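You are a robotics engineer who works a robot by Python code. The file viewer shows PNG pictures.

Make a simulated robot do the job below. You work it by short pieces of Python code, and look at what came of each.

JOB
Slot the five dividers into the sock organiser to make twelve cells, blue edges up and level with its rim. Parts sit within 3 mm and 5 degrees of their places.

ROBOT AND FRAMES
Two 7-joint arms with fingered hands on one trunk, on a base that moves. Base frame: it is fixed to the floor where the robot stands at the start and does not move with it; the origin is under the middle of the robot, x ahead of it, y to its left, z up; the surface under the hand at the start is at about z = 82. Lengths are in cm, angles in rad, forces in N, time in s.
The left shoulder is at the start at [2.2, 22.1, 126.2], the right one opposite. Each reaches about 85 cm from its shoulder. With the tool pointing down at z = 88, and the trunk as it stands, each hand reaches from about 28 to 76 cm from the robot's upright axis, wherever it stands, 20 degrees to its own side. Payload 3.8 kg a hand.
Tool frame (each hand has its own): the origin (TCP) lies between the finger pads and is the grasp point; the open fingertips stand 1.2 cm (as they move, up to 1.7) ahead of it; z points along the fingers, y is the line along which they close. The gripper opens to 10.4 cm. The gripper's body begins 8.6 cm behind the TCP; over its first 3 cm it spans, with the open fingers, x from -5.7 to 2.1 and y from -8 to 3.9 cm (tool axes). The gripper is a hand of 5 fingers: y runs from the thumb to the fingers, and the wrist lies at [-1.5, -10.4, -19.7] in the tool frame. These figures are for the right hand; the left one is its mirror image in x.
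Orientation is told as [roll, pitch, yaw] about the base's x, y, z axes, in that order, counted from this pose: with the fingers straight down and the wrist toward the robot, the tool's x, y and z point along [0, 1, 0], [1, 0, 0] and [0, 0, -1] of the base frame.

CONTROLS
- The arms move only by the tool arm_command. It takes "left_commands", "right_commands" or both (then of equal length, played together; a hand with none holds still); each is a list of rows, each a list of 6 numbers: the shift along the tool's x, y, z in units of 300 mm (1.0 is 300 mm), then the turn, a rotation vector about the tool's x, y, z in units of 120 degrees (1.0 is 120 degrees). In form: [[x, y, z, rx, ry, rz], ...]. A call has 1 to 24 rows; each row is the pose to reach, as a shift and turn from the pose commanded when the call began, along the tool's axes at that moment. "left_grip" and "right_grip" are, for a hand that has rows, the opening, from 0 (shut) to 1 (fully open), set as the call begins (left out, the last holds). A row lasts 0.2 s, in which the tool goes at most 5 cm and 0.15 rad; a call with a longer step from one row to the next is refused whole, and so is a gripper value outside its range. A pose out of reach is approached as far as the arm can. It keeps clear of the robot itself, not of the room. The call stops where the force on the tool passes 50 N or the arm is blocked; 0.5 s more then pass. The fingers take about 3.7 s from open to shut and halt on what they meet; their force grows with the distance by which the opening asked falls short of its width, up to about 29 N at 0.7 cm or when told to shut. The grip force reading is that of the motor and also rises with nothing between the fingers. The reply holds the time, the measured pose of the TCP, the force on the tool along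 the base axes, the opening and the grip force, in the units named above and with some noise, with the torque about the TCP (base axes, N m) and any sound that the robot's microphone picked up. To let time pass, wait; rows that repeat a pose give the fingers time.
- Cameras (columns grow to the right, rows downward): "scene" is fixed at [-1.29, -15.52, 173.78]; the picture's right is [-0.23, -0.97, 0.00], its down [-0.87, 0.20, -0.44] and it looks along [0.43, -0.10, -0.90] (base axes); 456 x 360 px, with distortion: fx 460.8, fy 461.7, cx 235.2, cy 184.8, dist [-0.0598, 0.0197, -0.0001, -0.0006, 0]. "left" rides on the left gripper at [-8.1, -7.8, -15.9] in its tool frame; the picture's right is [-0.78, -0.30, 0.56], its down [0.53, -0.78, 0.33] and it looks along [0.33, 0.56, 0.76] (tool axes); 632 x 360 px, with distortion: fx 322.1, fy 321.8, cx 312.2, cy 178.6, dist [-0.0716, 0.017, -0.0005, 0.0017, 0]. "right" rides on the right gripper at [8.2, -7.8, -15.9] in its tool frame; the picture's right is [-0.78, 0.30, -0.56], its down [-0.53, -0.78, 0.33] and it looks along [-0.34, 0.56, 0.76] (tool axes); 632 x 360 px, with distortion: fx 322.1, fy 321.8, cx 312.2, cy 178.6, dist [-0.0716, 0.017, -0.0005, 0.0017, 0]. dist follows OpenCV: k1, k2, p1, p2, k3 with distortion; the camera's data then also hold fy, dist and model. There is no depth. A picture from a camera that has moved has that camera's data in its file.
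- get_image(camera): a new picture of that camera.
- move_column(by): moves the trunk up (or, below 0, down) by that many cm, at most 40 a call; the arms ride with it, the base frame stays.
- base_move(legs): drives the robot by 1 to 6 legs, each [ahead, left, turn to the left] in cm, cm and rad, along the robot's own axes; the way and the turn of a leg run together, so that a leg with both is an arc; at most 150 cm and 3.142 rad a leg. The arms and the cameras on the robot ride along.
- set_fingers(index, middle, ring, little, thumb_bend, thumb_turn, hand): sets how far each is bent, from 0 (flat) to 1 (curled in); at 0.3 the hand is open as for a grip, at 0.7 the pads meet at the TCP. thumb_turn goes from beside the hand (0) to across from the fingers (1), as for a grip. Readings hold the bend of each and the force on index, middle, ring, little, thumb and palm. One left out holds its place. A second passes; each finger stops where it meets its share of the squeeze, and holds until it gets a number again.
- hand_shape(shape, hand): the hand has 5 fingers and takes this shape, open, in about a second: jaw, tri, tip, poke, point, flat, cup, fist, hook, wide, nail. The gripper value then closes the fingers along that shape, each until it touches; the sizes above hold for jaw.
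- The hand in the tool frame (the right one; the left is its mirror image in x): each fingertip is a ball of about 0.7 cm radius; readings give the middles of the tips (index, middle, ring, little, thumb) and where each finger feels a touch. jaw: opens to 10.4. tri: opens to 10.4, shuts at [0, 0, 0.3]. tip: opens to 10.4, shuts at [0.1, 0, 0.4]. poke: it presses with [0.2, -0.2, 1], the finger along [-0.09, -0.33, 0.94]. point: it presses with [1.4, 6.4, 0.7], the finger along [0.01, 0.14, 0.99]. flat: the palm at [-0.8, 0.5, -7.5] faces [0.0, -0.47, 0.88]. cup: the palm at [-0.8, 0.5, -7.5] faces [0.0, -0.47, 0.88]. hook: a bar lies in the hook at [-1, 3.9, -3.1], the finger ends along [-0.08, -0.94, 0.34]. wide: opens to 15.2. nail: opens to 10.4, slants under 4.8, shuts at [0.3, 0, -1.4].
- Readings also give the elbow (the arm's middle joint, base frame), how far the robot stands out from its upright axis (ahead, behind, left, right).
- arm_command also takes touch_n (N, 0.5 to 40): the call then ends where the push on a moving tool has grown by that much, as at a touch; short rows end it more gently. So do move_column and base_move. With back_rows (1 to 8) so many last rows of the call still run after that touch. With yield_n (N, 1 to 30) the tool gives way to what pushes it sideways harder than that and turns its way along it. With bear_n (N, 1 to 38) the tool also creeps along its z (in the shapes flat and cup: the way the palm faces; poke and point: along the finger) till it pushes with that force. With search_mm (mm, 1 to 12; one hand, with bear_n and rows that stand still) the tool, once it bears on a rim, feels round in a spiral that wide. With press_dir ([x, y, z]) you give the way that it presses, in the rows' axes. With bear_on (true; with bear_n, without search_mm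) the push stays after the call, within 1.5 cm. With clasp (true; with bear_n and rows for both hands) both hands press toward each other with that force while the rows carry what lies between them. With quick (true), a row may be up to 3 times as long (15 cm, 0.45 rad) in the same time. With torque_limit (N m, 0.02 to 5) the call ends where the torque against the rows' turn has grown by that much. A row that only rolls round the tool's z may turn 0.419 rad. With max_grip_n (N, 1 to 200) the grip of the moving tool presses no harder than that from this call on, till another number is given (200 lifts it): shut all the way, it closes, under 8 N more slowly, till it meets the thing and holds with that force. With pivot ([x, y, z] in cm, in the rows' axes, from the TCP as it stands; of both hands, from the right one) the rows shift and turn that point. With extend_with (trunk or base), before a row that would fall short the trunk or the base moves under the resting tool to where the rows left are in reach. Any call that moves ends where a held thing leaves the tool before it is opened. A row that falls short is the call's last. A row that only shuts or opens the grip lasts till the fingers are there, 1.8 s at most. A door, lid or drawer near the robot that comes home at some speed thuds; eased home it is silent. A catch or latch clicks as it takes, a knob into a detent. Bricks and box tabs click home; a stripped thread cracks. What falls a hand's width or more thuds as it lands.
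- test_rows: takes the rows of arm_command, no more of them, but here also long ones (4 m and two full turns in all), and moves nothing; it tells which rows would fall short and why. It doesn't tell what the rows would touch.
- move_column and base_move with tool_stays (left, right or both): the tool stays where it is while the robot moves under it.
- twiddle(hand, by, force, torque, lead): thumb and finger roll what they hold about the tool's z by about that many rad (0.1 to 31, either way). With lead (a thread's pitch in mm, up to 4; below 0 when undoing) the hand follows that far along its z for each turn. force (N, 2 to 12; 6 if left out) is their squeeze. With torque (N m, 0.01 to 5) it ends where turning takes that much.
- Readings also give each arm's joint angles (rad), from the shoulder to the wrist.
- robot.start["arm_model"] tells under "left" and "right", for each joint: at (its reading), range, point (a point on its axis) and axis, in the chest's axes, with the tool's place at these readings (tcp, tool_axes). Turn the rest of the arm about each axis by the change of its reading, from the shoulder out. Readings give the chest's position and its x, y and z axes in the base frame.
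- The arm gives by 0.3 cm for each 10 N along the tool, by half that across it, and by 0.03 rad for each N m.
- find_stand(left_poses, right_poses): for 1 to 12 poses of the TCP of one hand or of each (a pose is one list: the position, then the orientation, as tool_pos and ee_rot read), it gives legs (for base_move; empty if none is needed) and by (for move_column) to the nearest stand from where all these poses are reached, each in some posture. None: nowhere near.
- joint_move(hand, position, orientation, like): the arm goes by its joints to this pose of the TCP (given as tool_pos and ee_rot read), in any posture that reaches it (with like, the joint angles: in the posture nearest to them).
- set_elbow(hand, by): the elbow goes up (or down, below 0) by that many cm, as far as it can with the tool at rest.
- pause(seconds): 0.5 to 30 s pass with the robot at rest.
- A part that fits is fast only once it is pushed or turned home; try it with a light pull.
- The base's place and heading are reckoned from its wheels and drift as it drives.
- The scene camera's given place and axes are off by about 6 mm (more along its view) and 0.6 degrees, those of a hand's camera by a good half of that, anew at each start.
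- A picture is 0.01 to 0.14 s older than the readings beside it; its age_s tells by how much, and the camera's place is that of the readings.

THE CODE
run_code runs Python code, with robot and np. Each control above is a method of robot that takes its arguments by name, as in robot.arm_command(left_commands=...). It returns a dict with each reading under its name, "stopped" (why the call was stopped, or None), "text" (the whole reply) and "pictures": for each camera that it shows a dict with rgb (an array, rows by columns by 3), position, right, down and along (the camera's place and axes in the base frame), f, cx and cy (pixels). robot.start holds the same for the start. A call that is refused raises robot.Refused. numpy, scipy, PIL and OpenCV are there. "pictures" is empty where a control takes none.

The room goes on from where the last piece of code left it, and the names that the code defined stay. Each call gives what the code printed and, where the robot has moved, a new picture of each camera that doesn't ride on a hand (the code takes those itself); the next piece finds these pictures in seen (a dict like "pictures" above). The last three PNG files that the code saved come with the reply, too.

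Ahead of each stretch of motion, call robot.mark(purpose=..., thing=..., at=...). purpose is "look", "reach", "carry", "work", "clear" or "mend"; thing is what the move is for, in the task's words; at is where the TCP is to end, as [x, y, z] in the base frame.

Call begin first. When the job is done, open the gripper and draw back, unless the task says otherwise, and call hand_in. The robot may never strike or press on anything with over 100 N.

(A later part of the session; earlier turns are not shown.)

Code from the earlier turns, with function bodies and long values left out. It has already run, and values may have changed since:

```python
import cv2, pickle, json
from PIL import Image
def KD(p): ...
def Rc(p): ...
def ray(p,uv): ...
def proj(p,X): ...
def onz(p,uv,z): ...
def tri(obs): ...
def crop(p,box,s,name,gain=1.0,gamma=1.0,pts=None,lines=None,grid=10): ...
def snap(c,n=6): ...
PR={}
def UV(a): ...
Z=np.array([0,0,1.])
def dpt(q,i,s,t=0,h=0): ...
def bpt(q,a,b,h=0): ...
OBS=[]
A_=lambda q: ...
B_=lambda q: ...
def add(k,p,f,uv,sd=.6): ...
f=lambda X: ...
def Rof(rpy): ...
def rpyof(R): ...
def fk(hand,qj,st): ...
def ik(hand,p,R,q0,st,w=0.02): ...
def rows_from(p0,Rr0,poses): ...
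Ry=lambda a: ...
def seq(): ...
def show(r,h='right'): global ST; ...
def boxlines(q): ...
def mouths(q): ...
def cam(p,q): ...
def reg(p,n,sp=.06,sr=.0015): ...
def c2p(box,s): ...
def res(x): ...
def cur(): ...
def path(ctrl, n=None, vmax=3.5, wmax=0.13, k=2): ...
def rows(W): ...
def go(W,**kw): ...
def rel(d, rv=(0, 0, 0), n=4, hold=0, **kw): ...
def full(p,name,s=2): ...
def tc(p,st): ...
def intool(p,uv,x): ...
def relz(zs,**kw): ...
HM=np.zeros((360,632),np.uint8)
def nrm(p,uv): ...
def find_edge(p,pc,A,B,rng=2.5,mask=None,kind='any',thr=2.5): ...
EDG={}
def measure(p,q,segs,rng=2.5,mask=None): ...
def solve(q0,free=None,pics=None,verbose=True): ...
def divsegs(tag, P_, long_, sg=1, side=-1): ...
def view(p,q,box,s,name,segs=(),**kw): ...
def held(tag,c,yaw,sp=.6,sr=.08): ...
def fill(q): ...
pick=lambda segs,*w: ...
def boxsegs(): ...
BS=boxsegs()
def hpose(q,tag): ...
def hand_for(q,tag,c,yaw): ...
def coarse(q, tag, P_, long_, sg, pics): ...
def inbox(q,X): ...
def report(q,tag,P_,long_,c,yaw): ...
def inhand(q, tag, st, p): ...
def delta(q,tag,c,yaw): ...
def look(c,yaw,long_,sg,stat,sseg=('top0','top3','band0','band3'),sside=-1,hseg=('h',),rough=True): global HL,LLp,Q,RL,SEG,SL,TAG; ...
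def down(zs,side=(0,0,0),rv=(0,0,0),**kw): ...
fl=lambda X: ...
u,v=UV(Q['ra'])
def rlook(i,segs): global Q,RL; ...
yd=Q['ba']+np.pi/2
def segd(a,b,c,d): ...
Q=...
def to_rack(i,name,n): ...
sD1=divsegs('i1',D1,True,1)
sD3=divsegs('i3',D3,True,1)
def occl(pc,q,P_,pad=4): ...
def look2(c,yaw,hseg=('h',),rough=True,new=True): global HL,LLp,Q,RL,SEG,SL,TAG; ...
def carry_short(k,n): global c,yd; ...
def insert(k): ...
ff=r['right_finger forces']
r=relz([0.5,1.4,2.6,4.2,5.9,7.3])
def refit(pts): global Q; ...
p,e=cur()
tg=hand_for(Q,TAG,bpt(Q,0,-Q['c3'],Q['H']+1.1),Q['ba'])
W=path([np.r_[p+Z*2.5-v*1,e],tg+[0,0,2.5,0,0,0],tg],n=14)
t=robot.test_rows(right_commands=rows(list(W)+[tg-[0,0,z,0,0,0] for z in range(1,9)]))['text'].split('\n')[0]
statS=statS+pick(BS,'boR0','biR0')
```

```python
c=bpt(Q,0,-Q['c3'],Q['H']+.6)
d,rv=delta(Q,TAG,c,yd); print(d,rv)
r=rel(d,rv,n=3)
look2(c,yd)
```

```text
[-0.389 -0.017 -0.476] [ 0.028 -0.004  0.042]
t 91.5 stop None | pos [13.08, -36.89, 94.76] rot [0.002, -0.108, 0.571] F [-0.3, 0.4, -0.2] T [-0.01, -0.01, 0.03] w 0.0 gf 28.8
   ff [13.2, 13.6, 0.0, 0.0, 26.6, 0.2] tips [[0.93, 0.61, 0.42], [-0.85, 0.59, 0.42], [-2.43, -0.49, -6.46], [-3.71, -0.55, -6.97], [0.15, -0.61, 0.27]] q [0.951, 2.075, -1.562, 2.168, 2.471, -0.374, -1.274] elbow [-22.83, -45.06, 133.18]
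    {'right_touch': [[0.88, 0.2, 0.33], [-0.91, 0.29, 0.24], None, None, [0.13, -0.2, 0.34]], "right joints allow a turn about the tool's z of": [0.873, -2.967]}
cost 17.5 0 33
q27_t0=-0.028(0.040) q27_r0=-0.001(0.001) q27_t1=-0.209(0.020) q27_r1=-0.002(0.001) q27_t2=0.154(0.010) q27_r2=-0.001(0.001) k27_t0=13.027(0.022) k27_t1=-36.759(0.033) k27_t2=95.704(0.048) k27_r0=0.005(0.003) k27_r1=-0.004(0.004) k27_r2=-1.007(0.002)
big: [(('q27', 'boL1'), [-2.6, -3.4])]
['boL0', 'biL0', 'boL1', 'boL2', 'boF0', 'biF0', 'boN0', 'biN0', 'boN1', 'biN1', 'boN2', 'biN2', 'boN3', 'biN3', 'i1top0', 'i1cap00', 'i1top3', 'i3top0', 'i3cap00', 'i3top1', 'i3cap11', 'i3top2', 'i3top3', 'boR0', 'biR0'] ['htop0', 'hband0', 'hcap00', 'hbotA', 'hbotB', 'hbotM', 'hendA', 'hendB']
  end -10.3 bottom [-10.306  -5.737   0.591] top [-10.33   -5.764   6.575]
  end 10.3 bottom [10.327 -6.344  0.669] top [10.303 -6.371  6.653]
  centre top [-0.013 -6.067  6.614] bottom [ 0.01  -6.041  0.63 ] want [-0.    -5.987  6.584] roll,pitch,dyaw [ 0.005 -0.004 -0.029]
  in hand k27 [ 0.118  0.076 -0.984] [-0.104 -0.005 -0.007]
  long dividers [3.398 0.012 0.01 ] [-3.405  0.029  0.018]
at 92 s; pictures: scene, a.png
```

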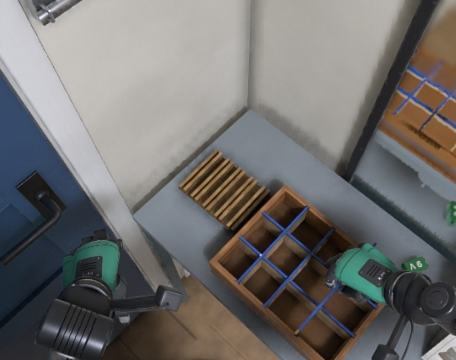

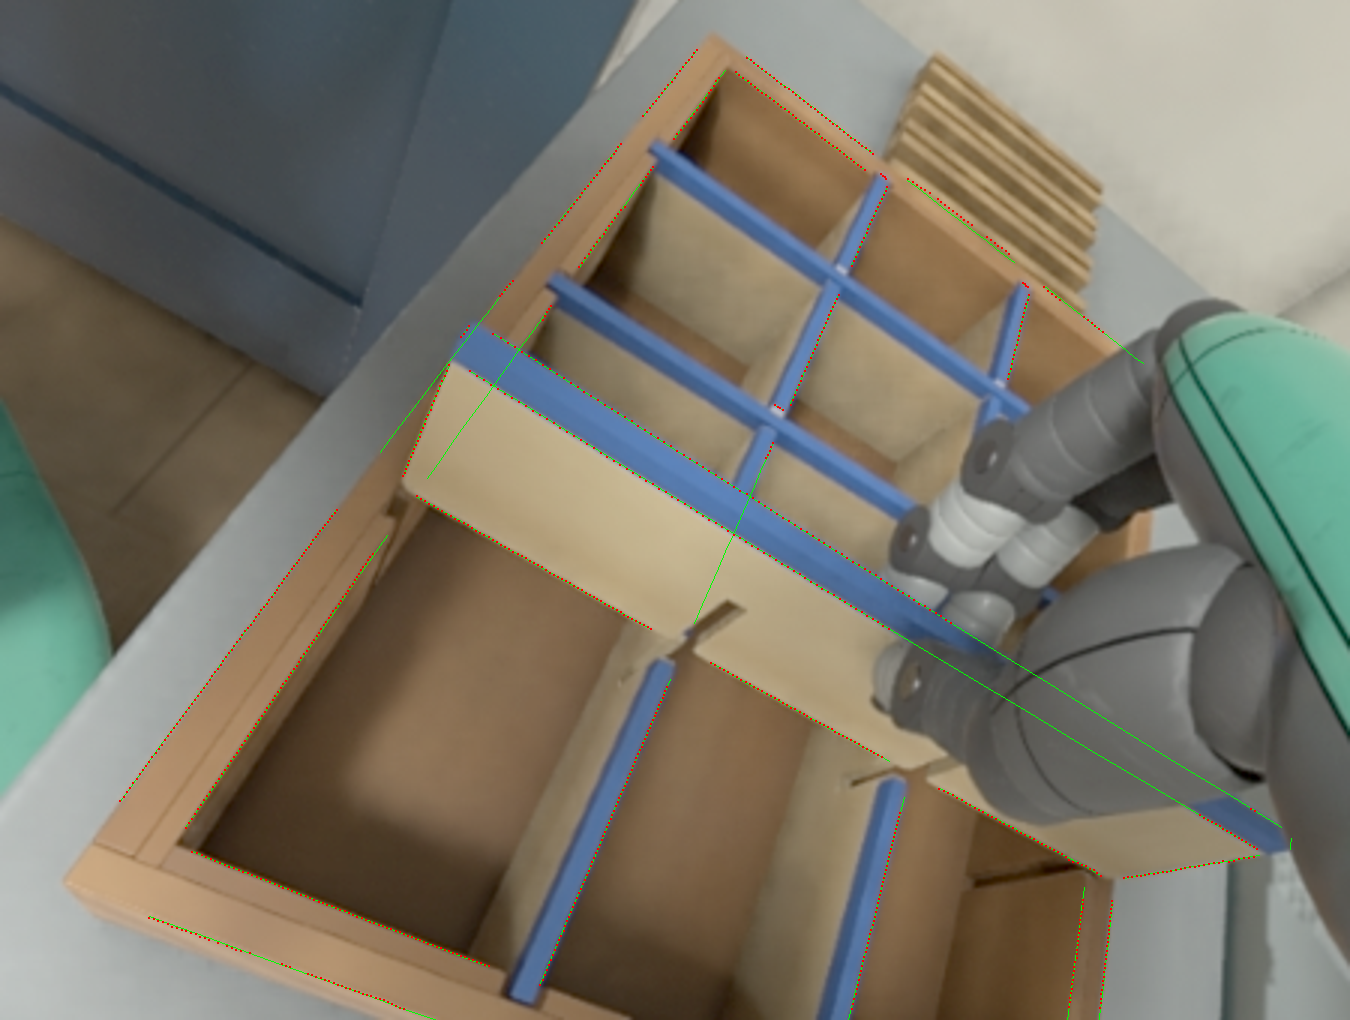

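```python
c=bpt(Q,0,-Q['c3'],Q['H']+.33)
d,rv=delta(Q,TAG,c,yd); print(d,rv)
r=rel(d,rv,n=2)
look2(c,yd)
ends=np.array([inbox(Q,HL(Q,s*Q['LS']/2,0,-Q['H'])) for s in(-1,1)])
ok=np.abs(ends[:,1]+Q['c3']).max()<.2 and abs(ends[:,0].mean())<.17 and 0<ends[:,2].min() and ends[:,2].max()<.7; print(ok)
def insert2(k):
    h0=inbox(Q,HL(Q,0,0,0))[2]
    d,rv=delta(Q,TAG,bpt(Q,0,-Q[k],h0),yd); print(d,rv); z0=cur()[0][2]
    zs=[.2,.5,.8,1.1,1.5,2,2.5,2.9,3.3,3.7,4.2,4.7,5.2,h0-.7,h0-.3,h0,h0+.2,h0+.4]
    r=down(zs,side=d*.8,rv=rv*.8,touch_n=4); left=h0-(z0-cur()[0][2]); print('top over rim by travel',left)
    look2(bpt(Q,0,-Q[k],left),yd,hseg=('top','band','cap','bot'),rough=left>1)
if ok: insert2('c3')
```

```text
[ 0.072  0.036 -0.301] [0.001 0.006 0.029]
t 92.4 stop None | pos [13.05, -36.83, 94.55] rot [0.001, -0.102, 0.606] F [-0.8, 0.2, 0.5] T [-0.01, 0.02, -0.02] w 0.0 gf 29.2
   ff [13.2, 13.4, 0.0, 0.0, 26.7, 0.0] tips [[0.93, 0.61, 0.42], [-0.85, 0.59, 0.42], [-2.43, -0.49, -6.46], [-3.71, -0.55, -6.97], [0.15, -0.61, 0.27]] q [0.956, 2.056, -1.562, 2.149, 2.464, -0.403, -1.29] elbow [-22.35, -45.42, 132.9]
    {'right_touch': [[0.98, 0.2, 0.37], [-0.82, 0.17, 0.31], None, None, [0.13, -0.21, 0.29]], "right joints allow a turn about the tool's z of": [1.047, -2.967]}
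cost 11.0 0 33
q28_t0=-0.039(0.041) q28_r0=-0.001(0.001) q28_t1=-0.197(0.020) q28_r1=-0.002(0.001) q28_t2=0.163(0.009) q28_r2=-0.001(0.001) k28_t0=13.159(0.021) k28_t1=-36.702(0.033) k28_t2=95.466(0.048) k28_r0=-0.002(0.003) k28_r1=-0.001(0.004) k28_r2=-0.974(0.002)
big: [(('q28', 'boL2'), [1.1, -2.6])]
['boL0', 'biL0', 'boL2', 'boF0', 'biF0', 'boN0', 'biN0', 'boN1', 'biN1', 'boN2', 'biN2', 'boN3', 'biN3', 'i1top0', 'i1cap00', 'i1top3', 'i3top0', 'i3cap00', 'i3cap01', 'i3top1', 'i3cap11', 'i3top2', 'i3top3', 'boR0', 'biR0'] ['htop0', 'hband0', 'hcap00', 'hbotA', 'hbotB', 'hbotM', 'hendA', 'hendB']
  end -10.3 bottom [-10.299  -5.973   0.377] top [-10.308  -5.96    6.361]
  end 10.3 bottom [10.343 -5.905  0.408] top [10.334 -5.892  6.391]
  centre top [ 0.013 -5.926  6.376] bottom [ 0.022 -5.939  0.392] want [-0.    -5.987  6.314] roll,pitch,dyaw [-0.002 -0.002  0.003]
  in hand k28 [ 0.12   0.078 -0.978] [-0.105 -0.006 -0.008]
  long dividers [3.405 0.006 0.007] [-3.402  0.033  0.031]
True
[-0.057 -0.021 -0.   ] [ 0.002 -0.001 -0.003]
t 96.6 stop stopped in row 18 (right hand): the force on the tool changed by as much as was asked; the commanded pose now lies on the row's line, as far along as the tool got | pos [12.93, -36.84, 88.16] rot [0.001, -0.102, 0.606] F [0.5, -0.7, 0.7] T [-0.03, -0.01, 0.01] w 0.0 gf 28.1
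   ff [13.1, 13.6, 0.0, 0.1, 26.5, 0.0] tips [[0.93, 0.61, 0.42], [-0.87, 0.56, 0.3], [-2.43, -0.49, -6.46], [-3.71, -0.55, -6.97], [0.06, -0.64, 0.2]] q [1.072, 1.913, -1.805, 2.035, 2.538, -0.314, -1.468] elbow [-20.13, -46.6, 129.22]
    {'right_touch': [[0.92, 0.19, 0.28], [-0.85, 0.24, 0.35], None, None, [0.03, -0.22, 0.26]], "right joints allow a turn about the tool's z of": [0.873, -2.967], 'stopped in row 18 (right hand)': "the force on the tool changed by as much as was asked; the commanded pose now lies on the row's line, as far along as the tool got"}
top over rim by travel -0.013863020916176083
cost 43.9 0 27
q29_t0=-0.124(0.022) q29_r0=0.015(0.001) q29_t1=0.130(0.011) q29_r1=0.012(0.001) q29_t2=0.004(0.007) q29_r2=0.009(0.001) k29_t0=13.029(0.144) k29_t1=-36.740(0.152) k29_t2=89.223(0.289) k29_r0=0.031(0.010) k29_r1=0.003(0.012) k29_r2=-0.980(0.008)
big: [(('q29', 'boR0'), [-2.6, 1.1]), (('q29', 'biF0'), [2.0, 1.1])]
['boL0', 'boL1', 'boL2', 'boF0', 'biF0', 'boN0', 'biN0', 'boN1', 'biN1', 'boN2', 'biN2', 'boN3', 'biN3', 'i1cap00', 'i1top3', 'i3top1', 'i3cap11', 'i3top2', 'i3top3', 'i3cap31', 'boR0', 'biR0'] ['htop0', 'hband0', 'hcap00', 'hbotA', 'hbotM']
  end -10.3 bottom [-10.365  -5.839  -5.818] top [-10.349  -6.026   0.163]
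  end 10.3 bottom [10.277 -5.897 -5.876] top [10.293 -6.084  0.105]
  centre top [-0.028 -6.055  0.134] bottom [-0.044 -5.868 -5.847] want [-0.    -5.987 -0.014] roll,pitch,dyaw [ 0.031  0.003 -0.003]
  in hand k29 [ 0.119  0.044 -1.025] [-0.093 -0.003 -0.012]
  long dividers [3.418 0.017 0.044] [-3.333 -0.015  0.064]
at 97 s; pictures: scene, a.png
```

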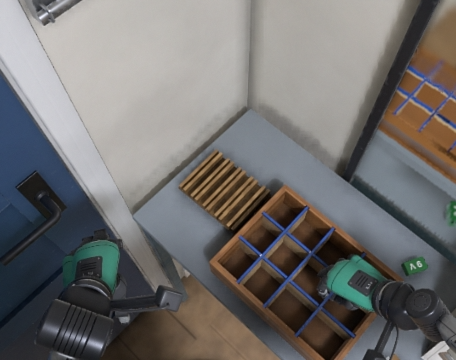

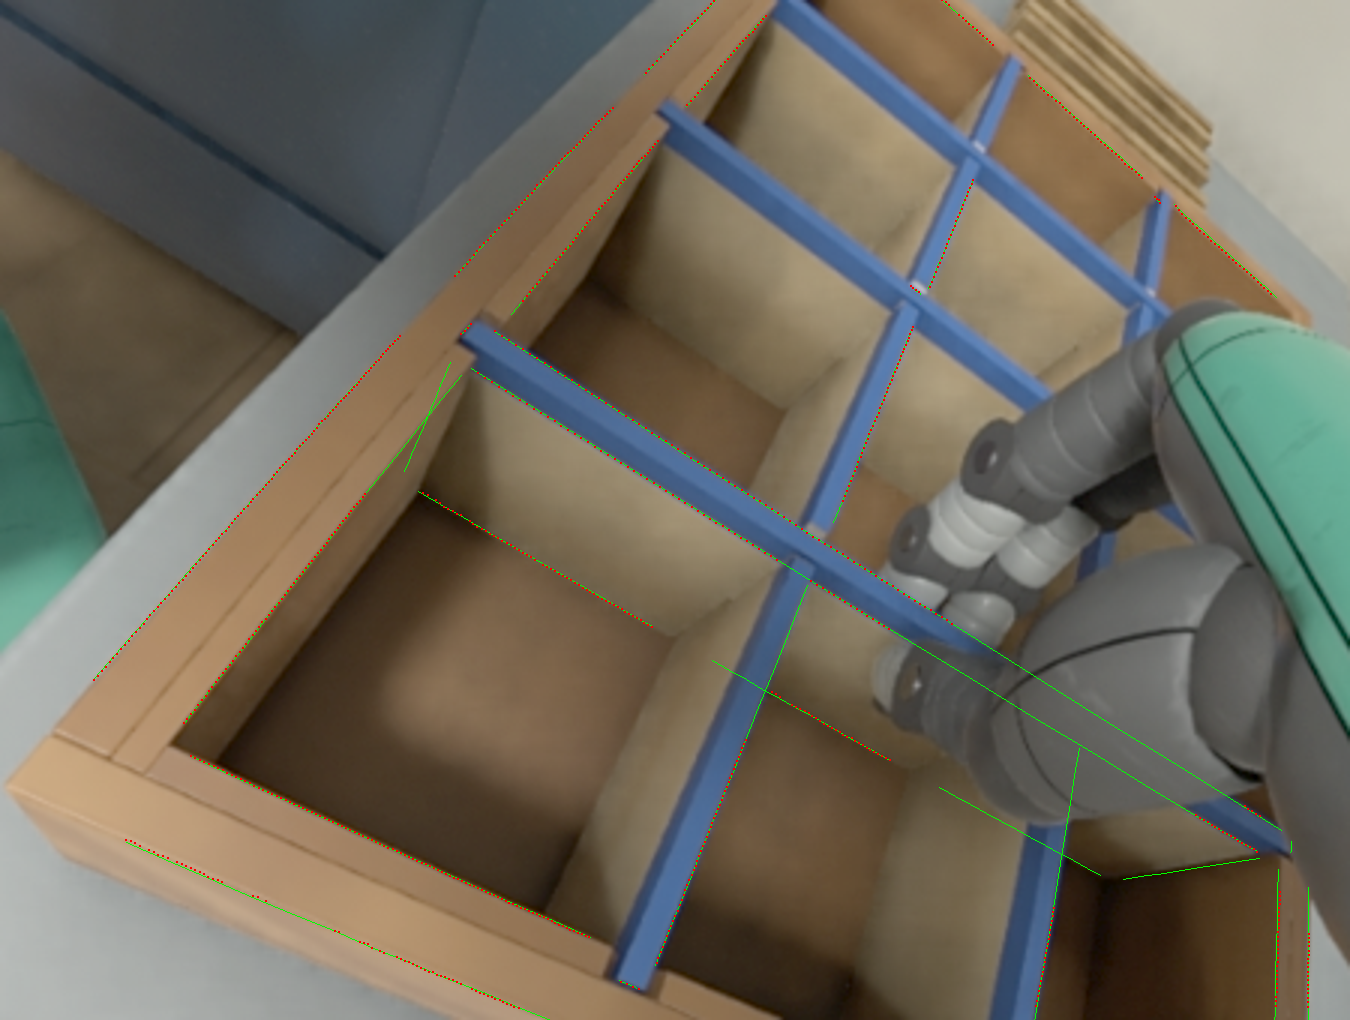

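```python
end=np.array([17,-33,106.])
robot.mark(purpose='clear',thing='third short divider',at=fl(end))
r=rel((0,0,0.15),n=1,hold=2,right_grip=0.13)
assert r['right_gripper_width']>1
p,e=cur(); W=path([np.r_[p+Z*9,e],np.r_[end,0,0,.3]],n=14)
t=robot.test_rows(right_commands=rows(W))['text']; assert t.startswith('every'),t
r=go(W,right_grip=1.0)
RF=snap('right');SF=snap('scene');LF=snap('left')
full(RF,'a.png'); crop(SF,(165,135,445,360),5,'b.png',grid=0,gamma=.8); crop(LF,(440,0,632,220),4,'c.png',grid=0,gamma=.7)
```

```text
t 97.6 stop None | pos [12.95, -36.91, 88.17] rot [0.001, -0.102, 0.606] F [-0.7, -0.5, -0.4] T [0.0, 0.01, -0.03] w 1.16 gf 0.1
   ff [0.0, 0.0, 0.1, 0.0, 0.0, 0.0] tips [[0.86, 1.31, 0.41], [-0.88, 1.32, 0.39], [-2.51, -0.48, -6.29], [-3.73, -0.66, -6.78], [0.0, -1.2, 0.34]] q [1.068, 1.916, -1.798, 2.037, 2.534, -0.316, -1.463] elbow [-20.2, -46.67, 129.3]
    {'left_mean force': [-0.18, 0.08, 0.43], 'right_mean force': [0.09, 0.1, -0.31], "right joints allow a turn about the tool's z of": [0.873, -2.967]}
t 101.0 stop None | pos [17.07, -32.97, 106.0] rot [0.004, 0.0, 0.292] F [0.5, 0.2, 0.7] T [0.03, 0.0, -0.02] w 9.62 gf 0.1
   ff [0.0, 0.0, 0.0, 0.1, 0.0, 0.0] tips [[0.89, 5.83, 0.25], [-0.91, 5.95, 0.46], [-2.45, -0.63, -5.54], [-3.69, -0.75, -6.16], [-0.09, -6.07, 0.12]] q [0.403, 2.381, -0.782, 2.375, 2.26, -0.257, -0.335] elbow [-18.63, -39.6, 145.49]
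    {"right joints allow a turn about the tool's z of": [0.175, -2.269]}
at 101 s; pictures: scene, a.png, b.png, c.png
```

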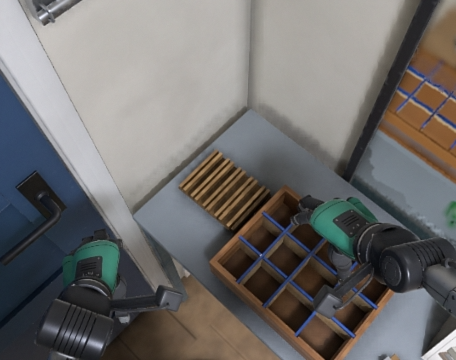

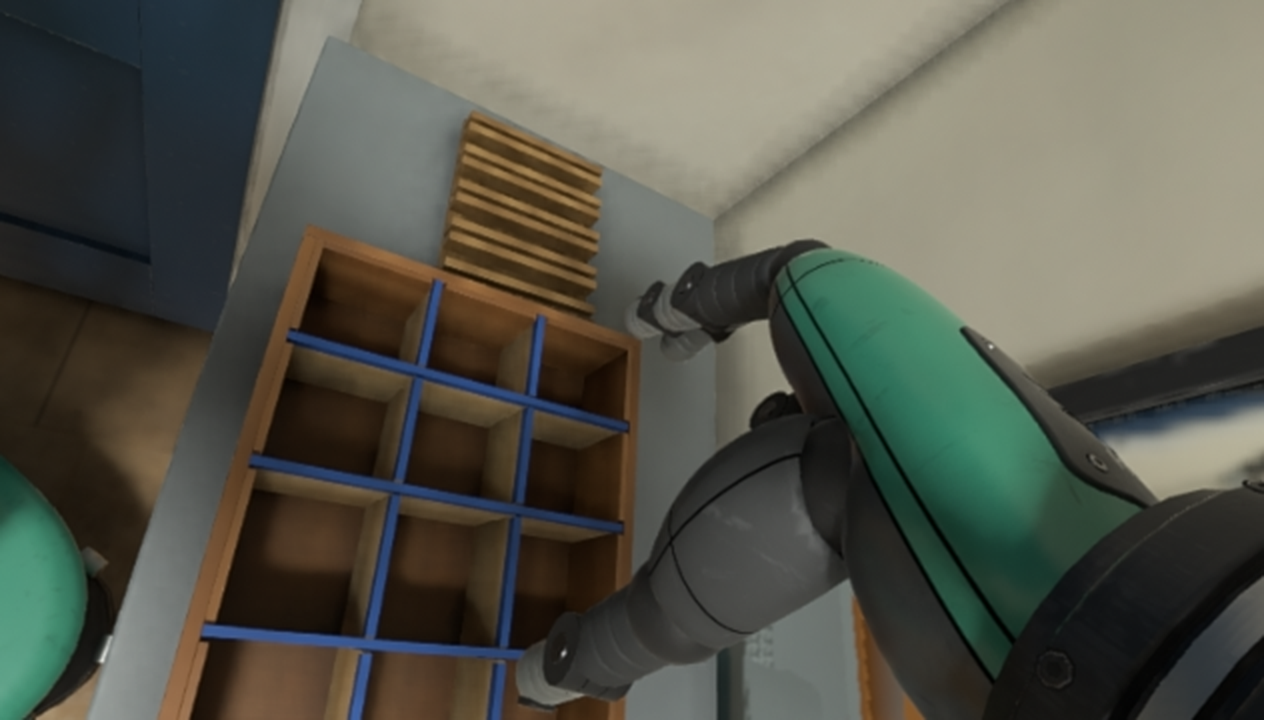

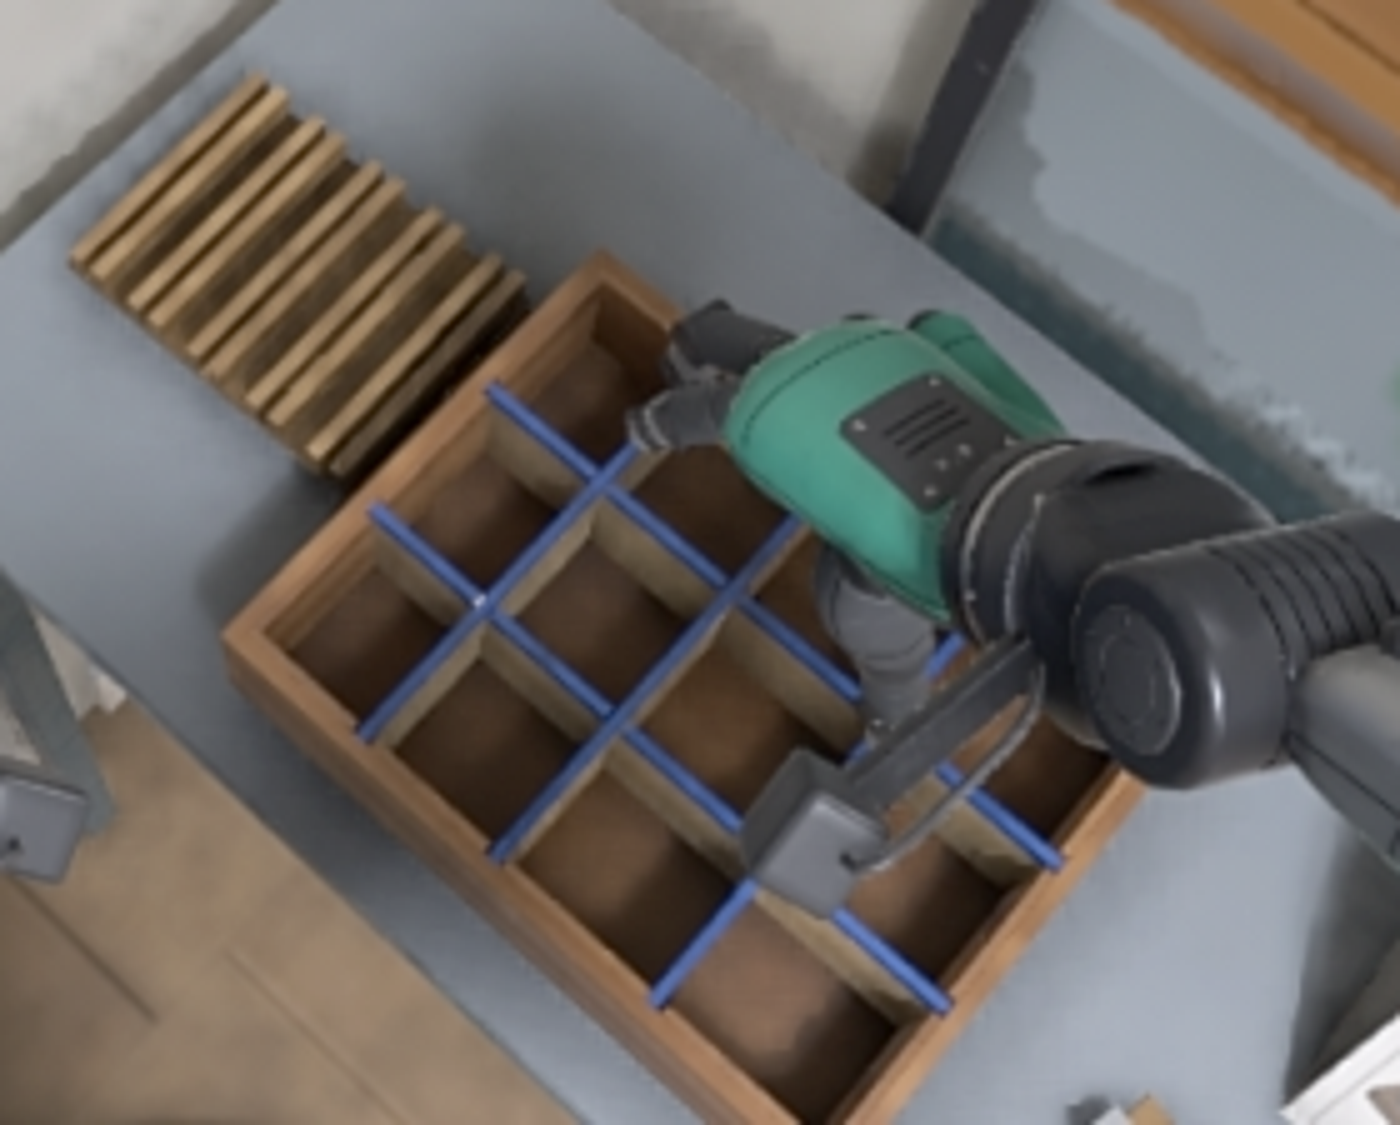

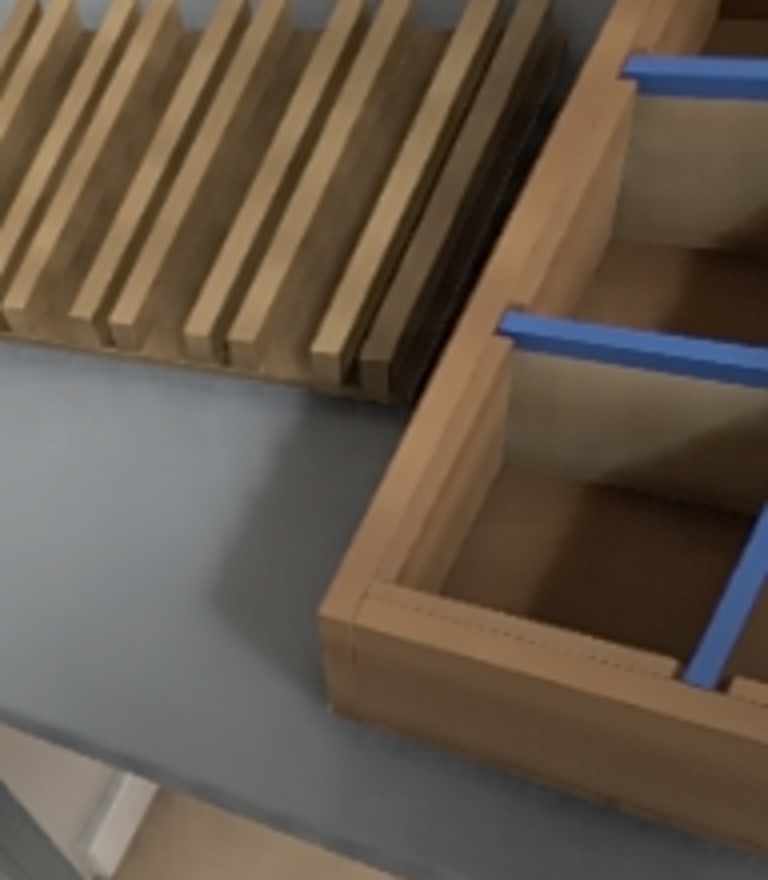

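```python
reg(RF,'qF',.15,.003); SF['id']='SF'; FD={}
for n,c_,y_,lg in [('f1',bpt(Q,Q['g'],0),Q['ba']-np.pi/2,True),('f2',bpt(Q,-Q['g'],0),Q['ba']-np.pi/2,True)]+[(f'f{3+i}',bpt(Q,0,-Q[f'c{i+1}']),Q['ba'],False) for i in range(3)]:
    P_=held(n,c_,y_,.06,.005); PR[n+'_t2']=(c_[2],.5); PR[n+'_r1']=(0,.03); FD[n]=(P_,lg,divsegs(n,P_,lg))
Q=fill(Q); allS=sum([x[2] for x in FD.values()],[])
M=np.zeros_like(HM); cv2.fillPoly(M,[np.array([(250,360),(252,320),(315,285),(330,240),(632,240),(632,360)])],1)
MS=np.zeros((360,456),np.uint8); cv2.fillPoly(MS,[np.array([(287,220),(300,190),(456,190),(456,295),(385,292),(352,290),(332,320),(311,310),(317,285),(335,280),(325,240)])],1)
for rng in (4,2):
    measure(RF,Q,pick(BS,'boN','biN','boL0','boF','biF'),rng,M); Q=solve(Q,['qF'],[RF],False)
for rng in (2.5,1.5):
    measure(RF,Q,pick(allS,'top','band'),rng,M); measure(SF,Q,pick(allS,'top','f1band','f2band'),1.3,MS); Q=solve(Q,['qF']+list(FD),[RF,SF],False)
for n,(P_,lg,_) in FD.items():
    Lh=Q['LL' if lg else 'LS']/2; print(n,inbox(Q,P_(Q,-Lh)),inbox(Q,P_(Q,Lh)))
view(RF,Q,(70,100,335,360),5,'a.png',pick(allS,'top','band'),grid=0,gamma=.6)
```

```text
f1 [ 3.441 13.814  0.024] [  3.446 -13.814  -0.034]
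f2 [-3.364 13.814 -0.001] [ -3.38  -13.814   0.13 ]
f3 [-10.321   8.046   0.062] [10.321  8.037  0.119]
f4 [-10.321   1.536  -0.095] [10.321  1.54   0.046]
f5 [-10.321  -5.954   0.358] [10.321 -5.948  0.239]
at 101 s; pictures: a.png
```

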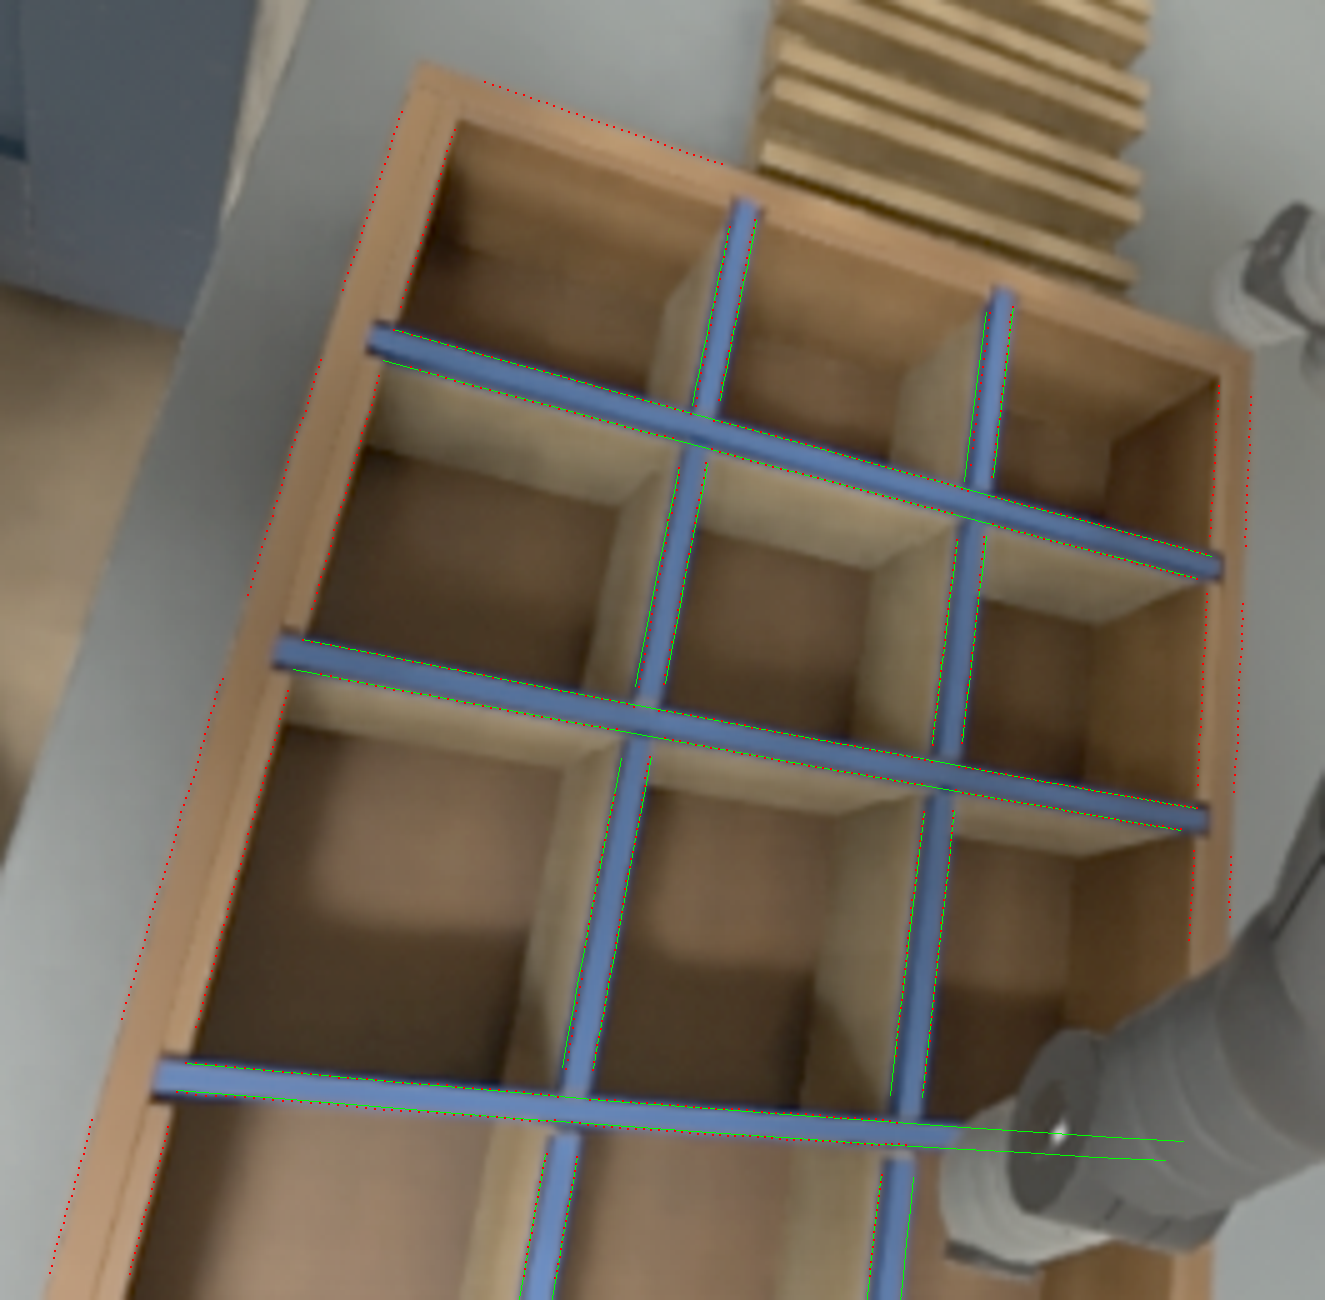

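```python
R29=RL; assert R29['id']=='q29'
for k in [k for k in EDG if k[0]=='q29']: del EDG[k]
for i in range(3): Q[f'q29_t{i}']=Q[f'q28_t{i}']; Q[f'q29_r{i}']=Q[f'q28_r{i}']
st=pick(BS,'boN','biN','boF0','biF0','biR0','boL')+pick(FD['f1'][2]+FD['f2'][2],'top','cap')+pick(FD['f3'][2]+FD['f4'][2],'top','band')
for rng in (3,2,1.5):
    measure(R29,Q,st,rng,HM); Q=solve(Q,['q29'],[R29],rng==1.5)
for i in range(3): Q[f'f5_t{i}']=PR[f'f5_t{i}'][0]; Q[f'f5_r{i}']=PR[f'f5_r{i}'][0]
EDG.pop(('qF','f5band0'),None)
for rng in (2.5,1.5):
    print(measure(R29,Q,pick(FD['f5'][2],'top','band','cap','botA','botM'),rng,HM),measure(RF,Q,pick(FD['f5'][2],'top','cap'),rng,M))
    Q=solve(Q,['f5','q29','qF'],[R29,RF,SF],rng==1.5)
P_=FD['f5'][0]; print(inbox(Q,P_(Q,-Q['LS']/2)),inbox(Q,P_(Q,Q['LS']/2)))
R23=[e[0] for k,e in EDG.items() if k[0]=='q23'][0]
ims=[]
for p in (R23,R29):
    row=[]
    for b in [(135,112,185,162),(245,180,295,230),(395,278,445,328)]:
        crop(p,b,9,'t.png',grid=0,gamma=.55); row.append(np.array(Image.open('t.png')))
    ims.append(np.hstack(row))
import os; os.remove('t.png'); Image.fromarray(np.vstack(ims)).save('a.png')
```

```text
cost 41.9 0 28
q29_t0=0.028(0.021) q29_r0=0.000(0.000) q29_t1=-0.126(0.011) q29_r1=-0.000(0.001) q29_t2=0.097(0.008) q29_r2=0.000(0.001)
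big: [(('q29', 'f3top0'), [-0.4, 2.0]), (('q29', 'f3band0'), [1.1, 2.6]), (('q29', 'f4top0'), [-3.2, -1.5]), (('q29', 'f4band0'), [-3.2, -1.1])]
['f5top0', 'f5band0', 'f5cap00', 'f5botA', 'f5botM'] ['f5top0', 'f5cap00']
['f5top0', 'f5band0', 'f5cap00', 'f5botA', 'f5botM'] ['f5top0', 'f5cap00']
cost 69.9 0 88
q29_t0=0.031(0.021) q29_r0=0.000(0.000) q29_t1=-0.126(0.011) q29_r1=-0.000(0.001) q29_t2=0.097(0.008) q29_r2=0.000(0.001) qF_t0=-0.054(0.061) qF_r0=0.000(0.002) qF_t1=-0.128(0.063) qF_r1=0.001(0.002) qF_t2=-0.009(0.023) qF_r2=0.000(0.001) f5_t0=13.115(0.018) f5_t1=-36.656(0.017) f5_t2=88.987(0.035) f5_r0=0.004(0.002) f5_r1=0.004(0.004) f5_r2=-0.978(0.002)
big: [(('qF', 'f1band0'), [-2.1, -2.2]), (('qF', 'f2band1'), [-0.6, -2.0]), (('qF', 'f2band2'), [0.4, -2.1]), (('q29', 'f3top0'), [-0.4, 2.0]), (('q29', 'f3band0'), [1.1, 2.6]), (('q29', 'f4top0'), [-3.2, -1.5]), (('q29', 'f4band0'), [-3.2, -1.1])]
[-10.37   -5.935  -0.062] [10.271 -5.938 -0.144]
at 101 s; pictures: a.png
```

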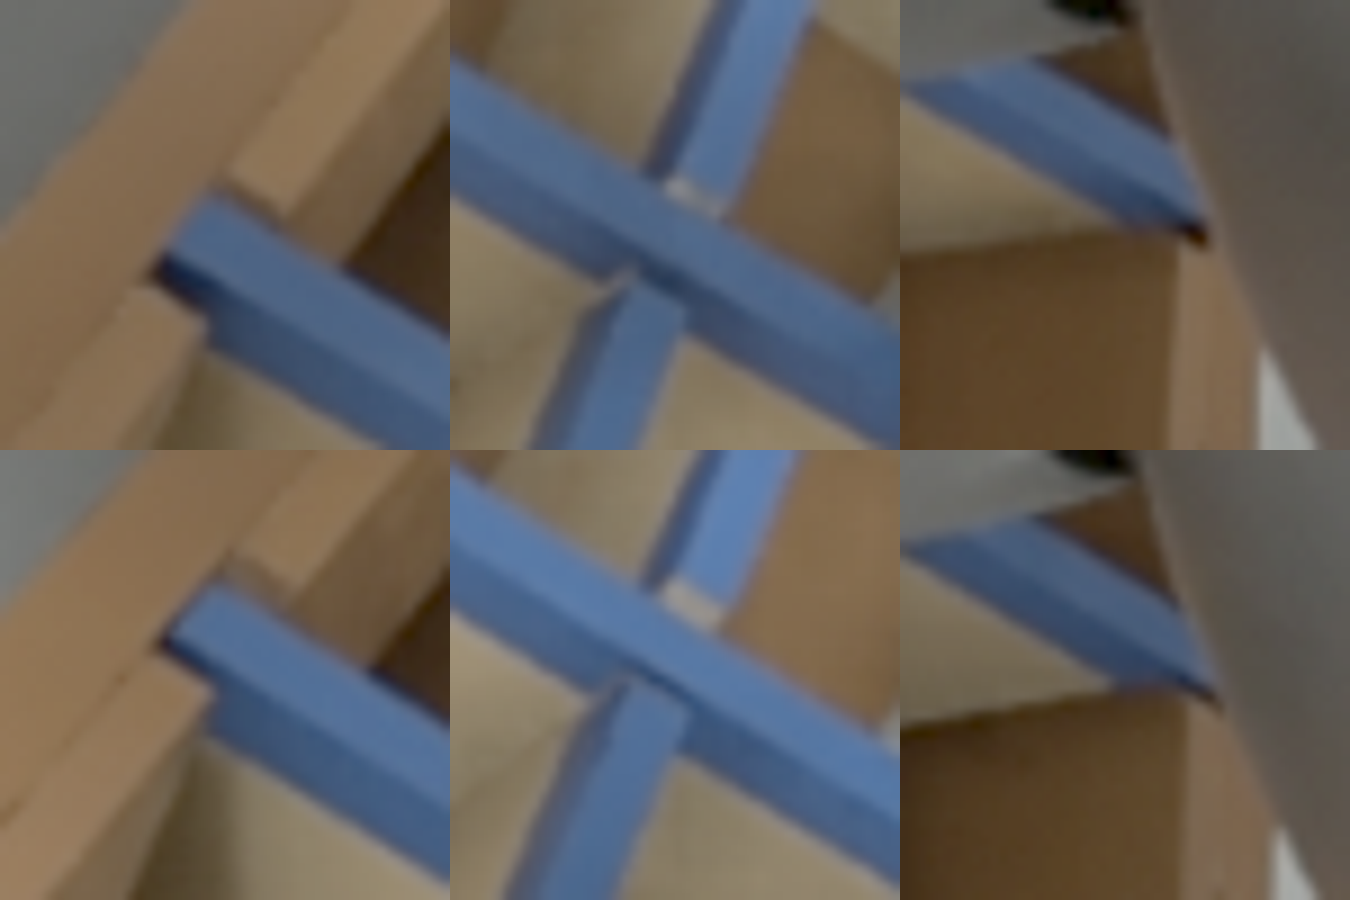

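Request:
hand_in()

```text
Handed in.
```

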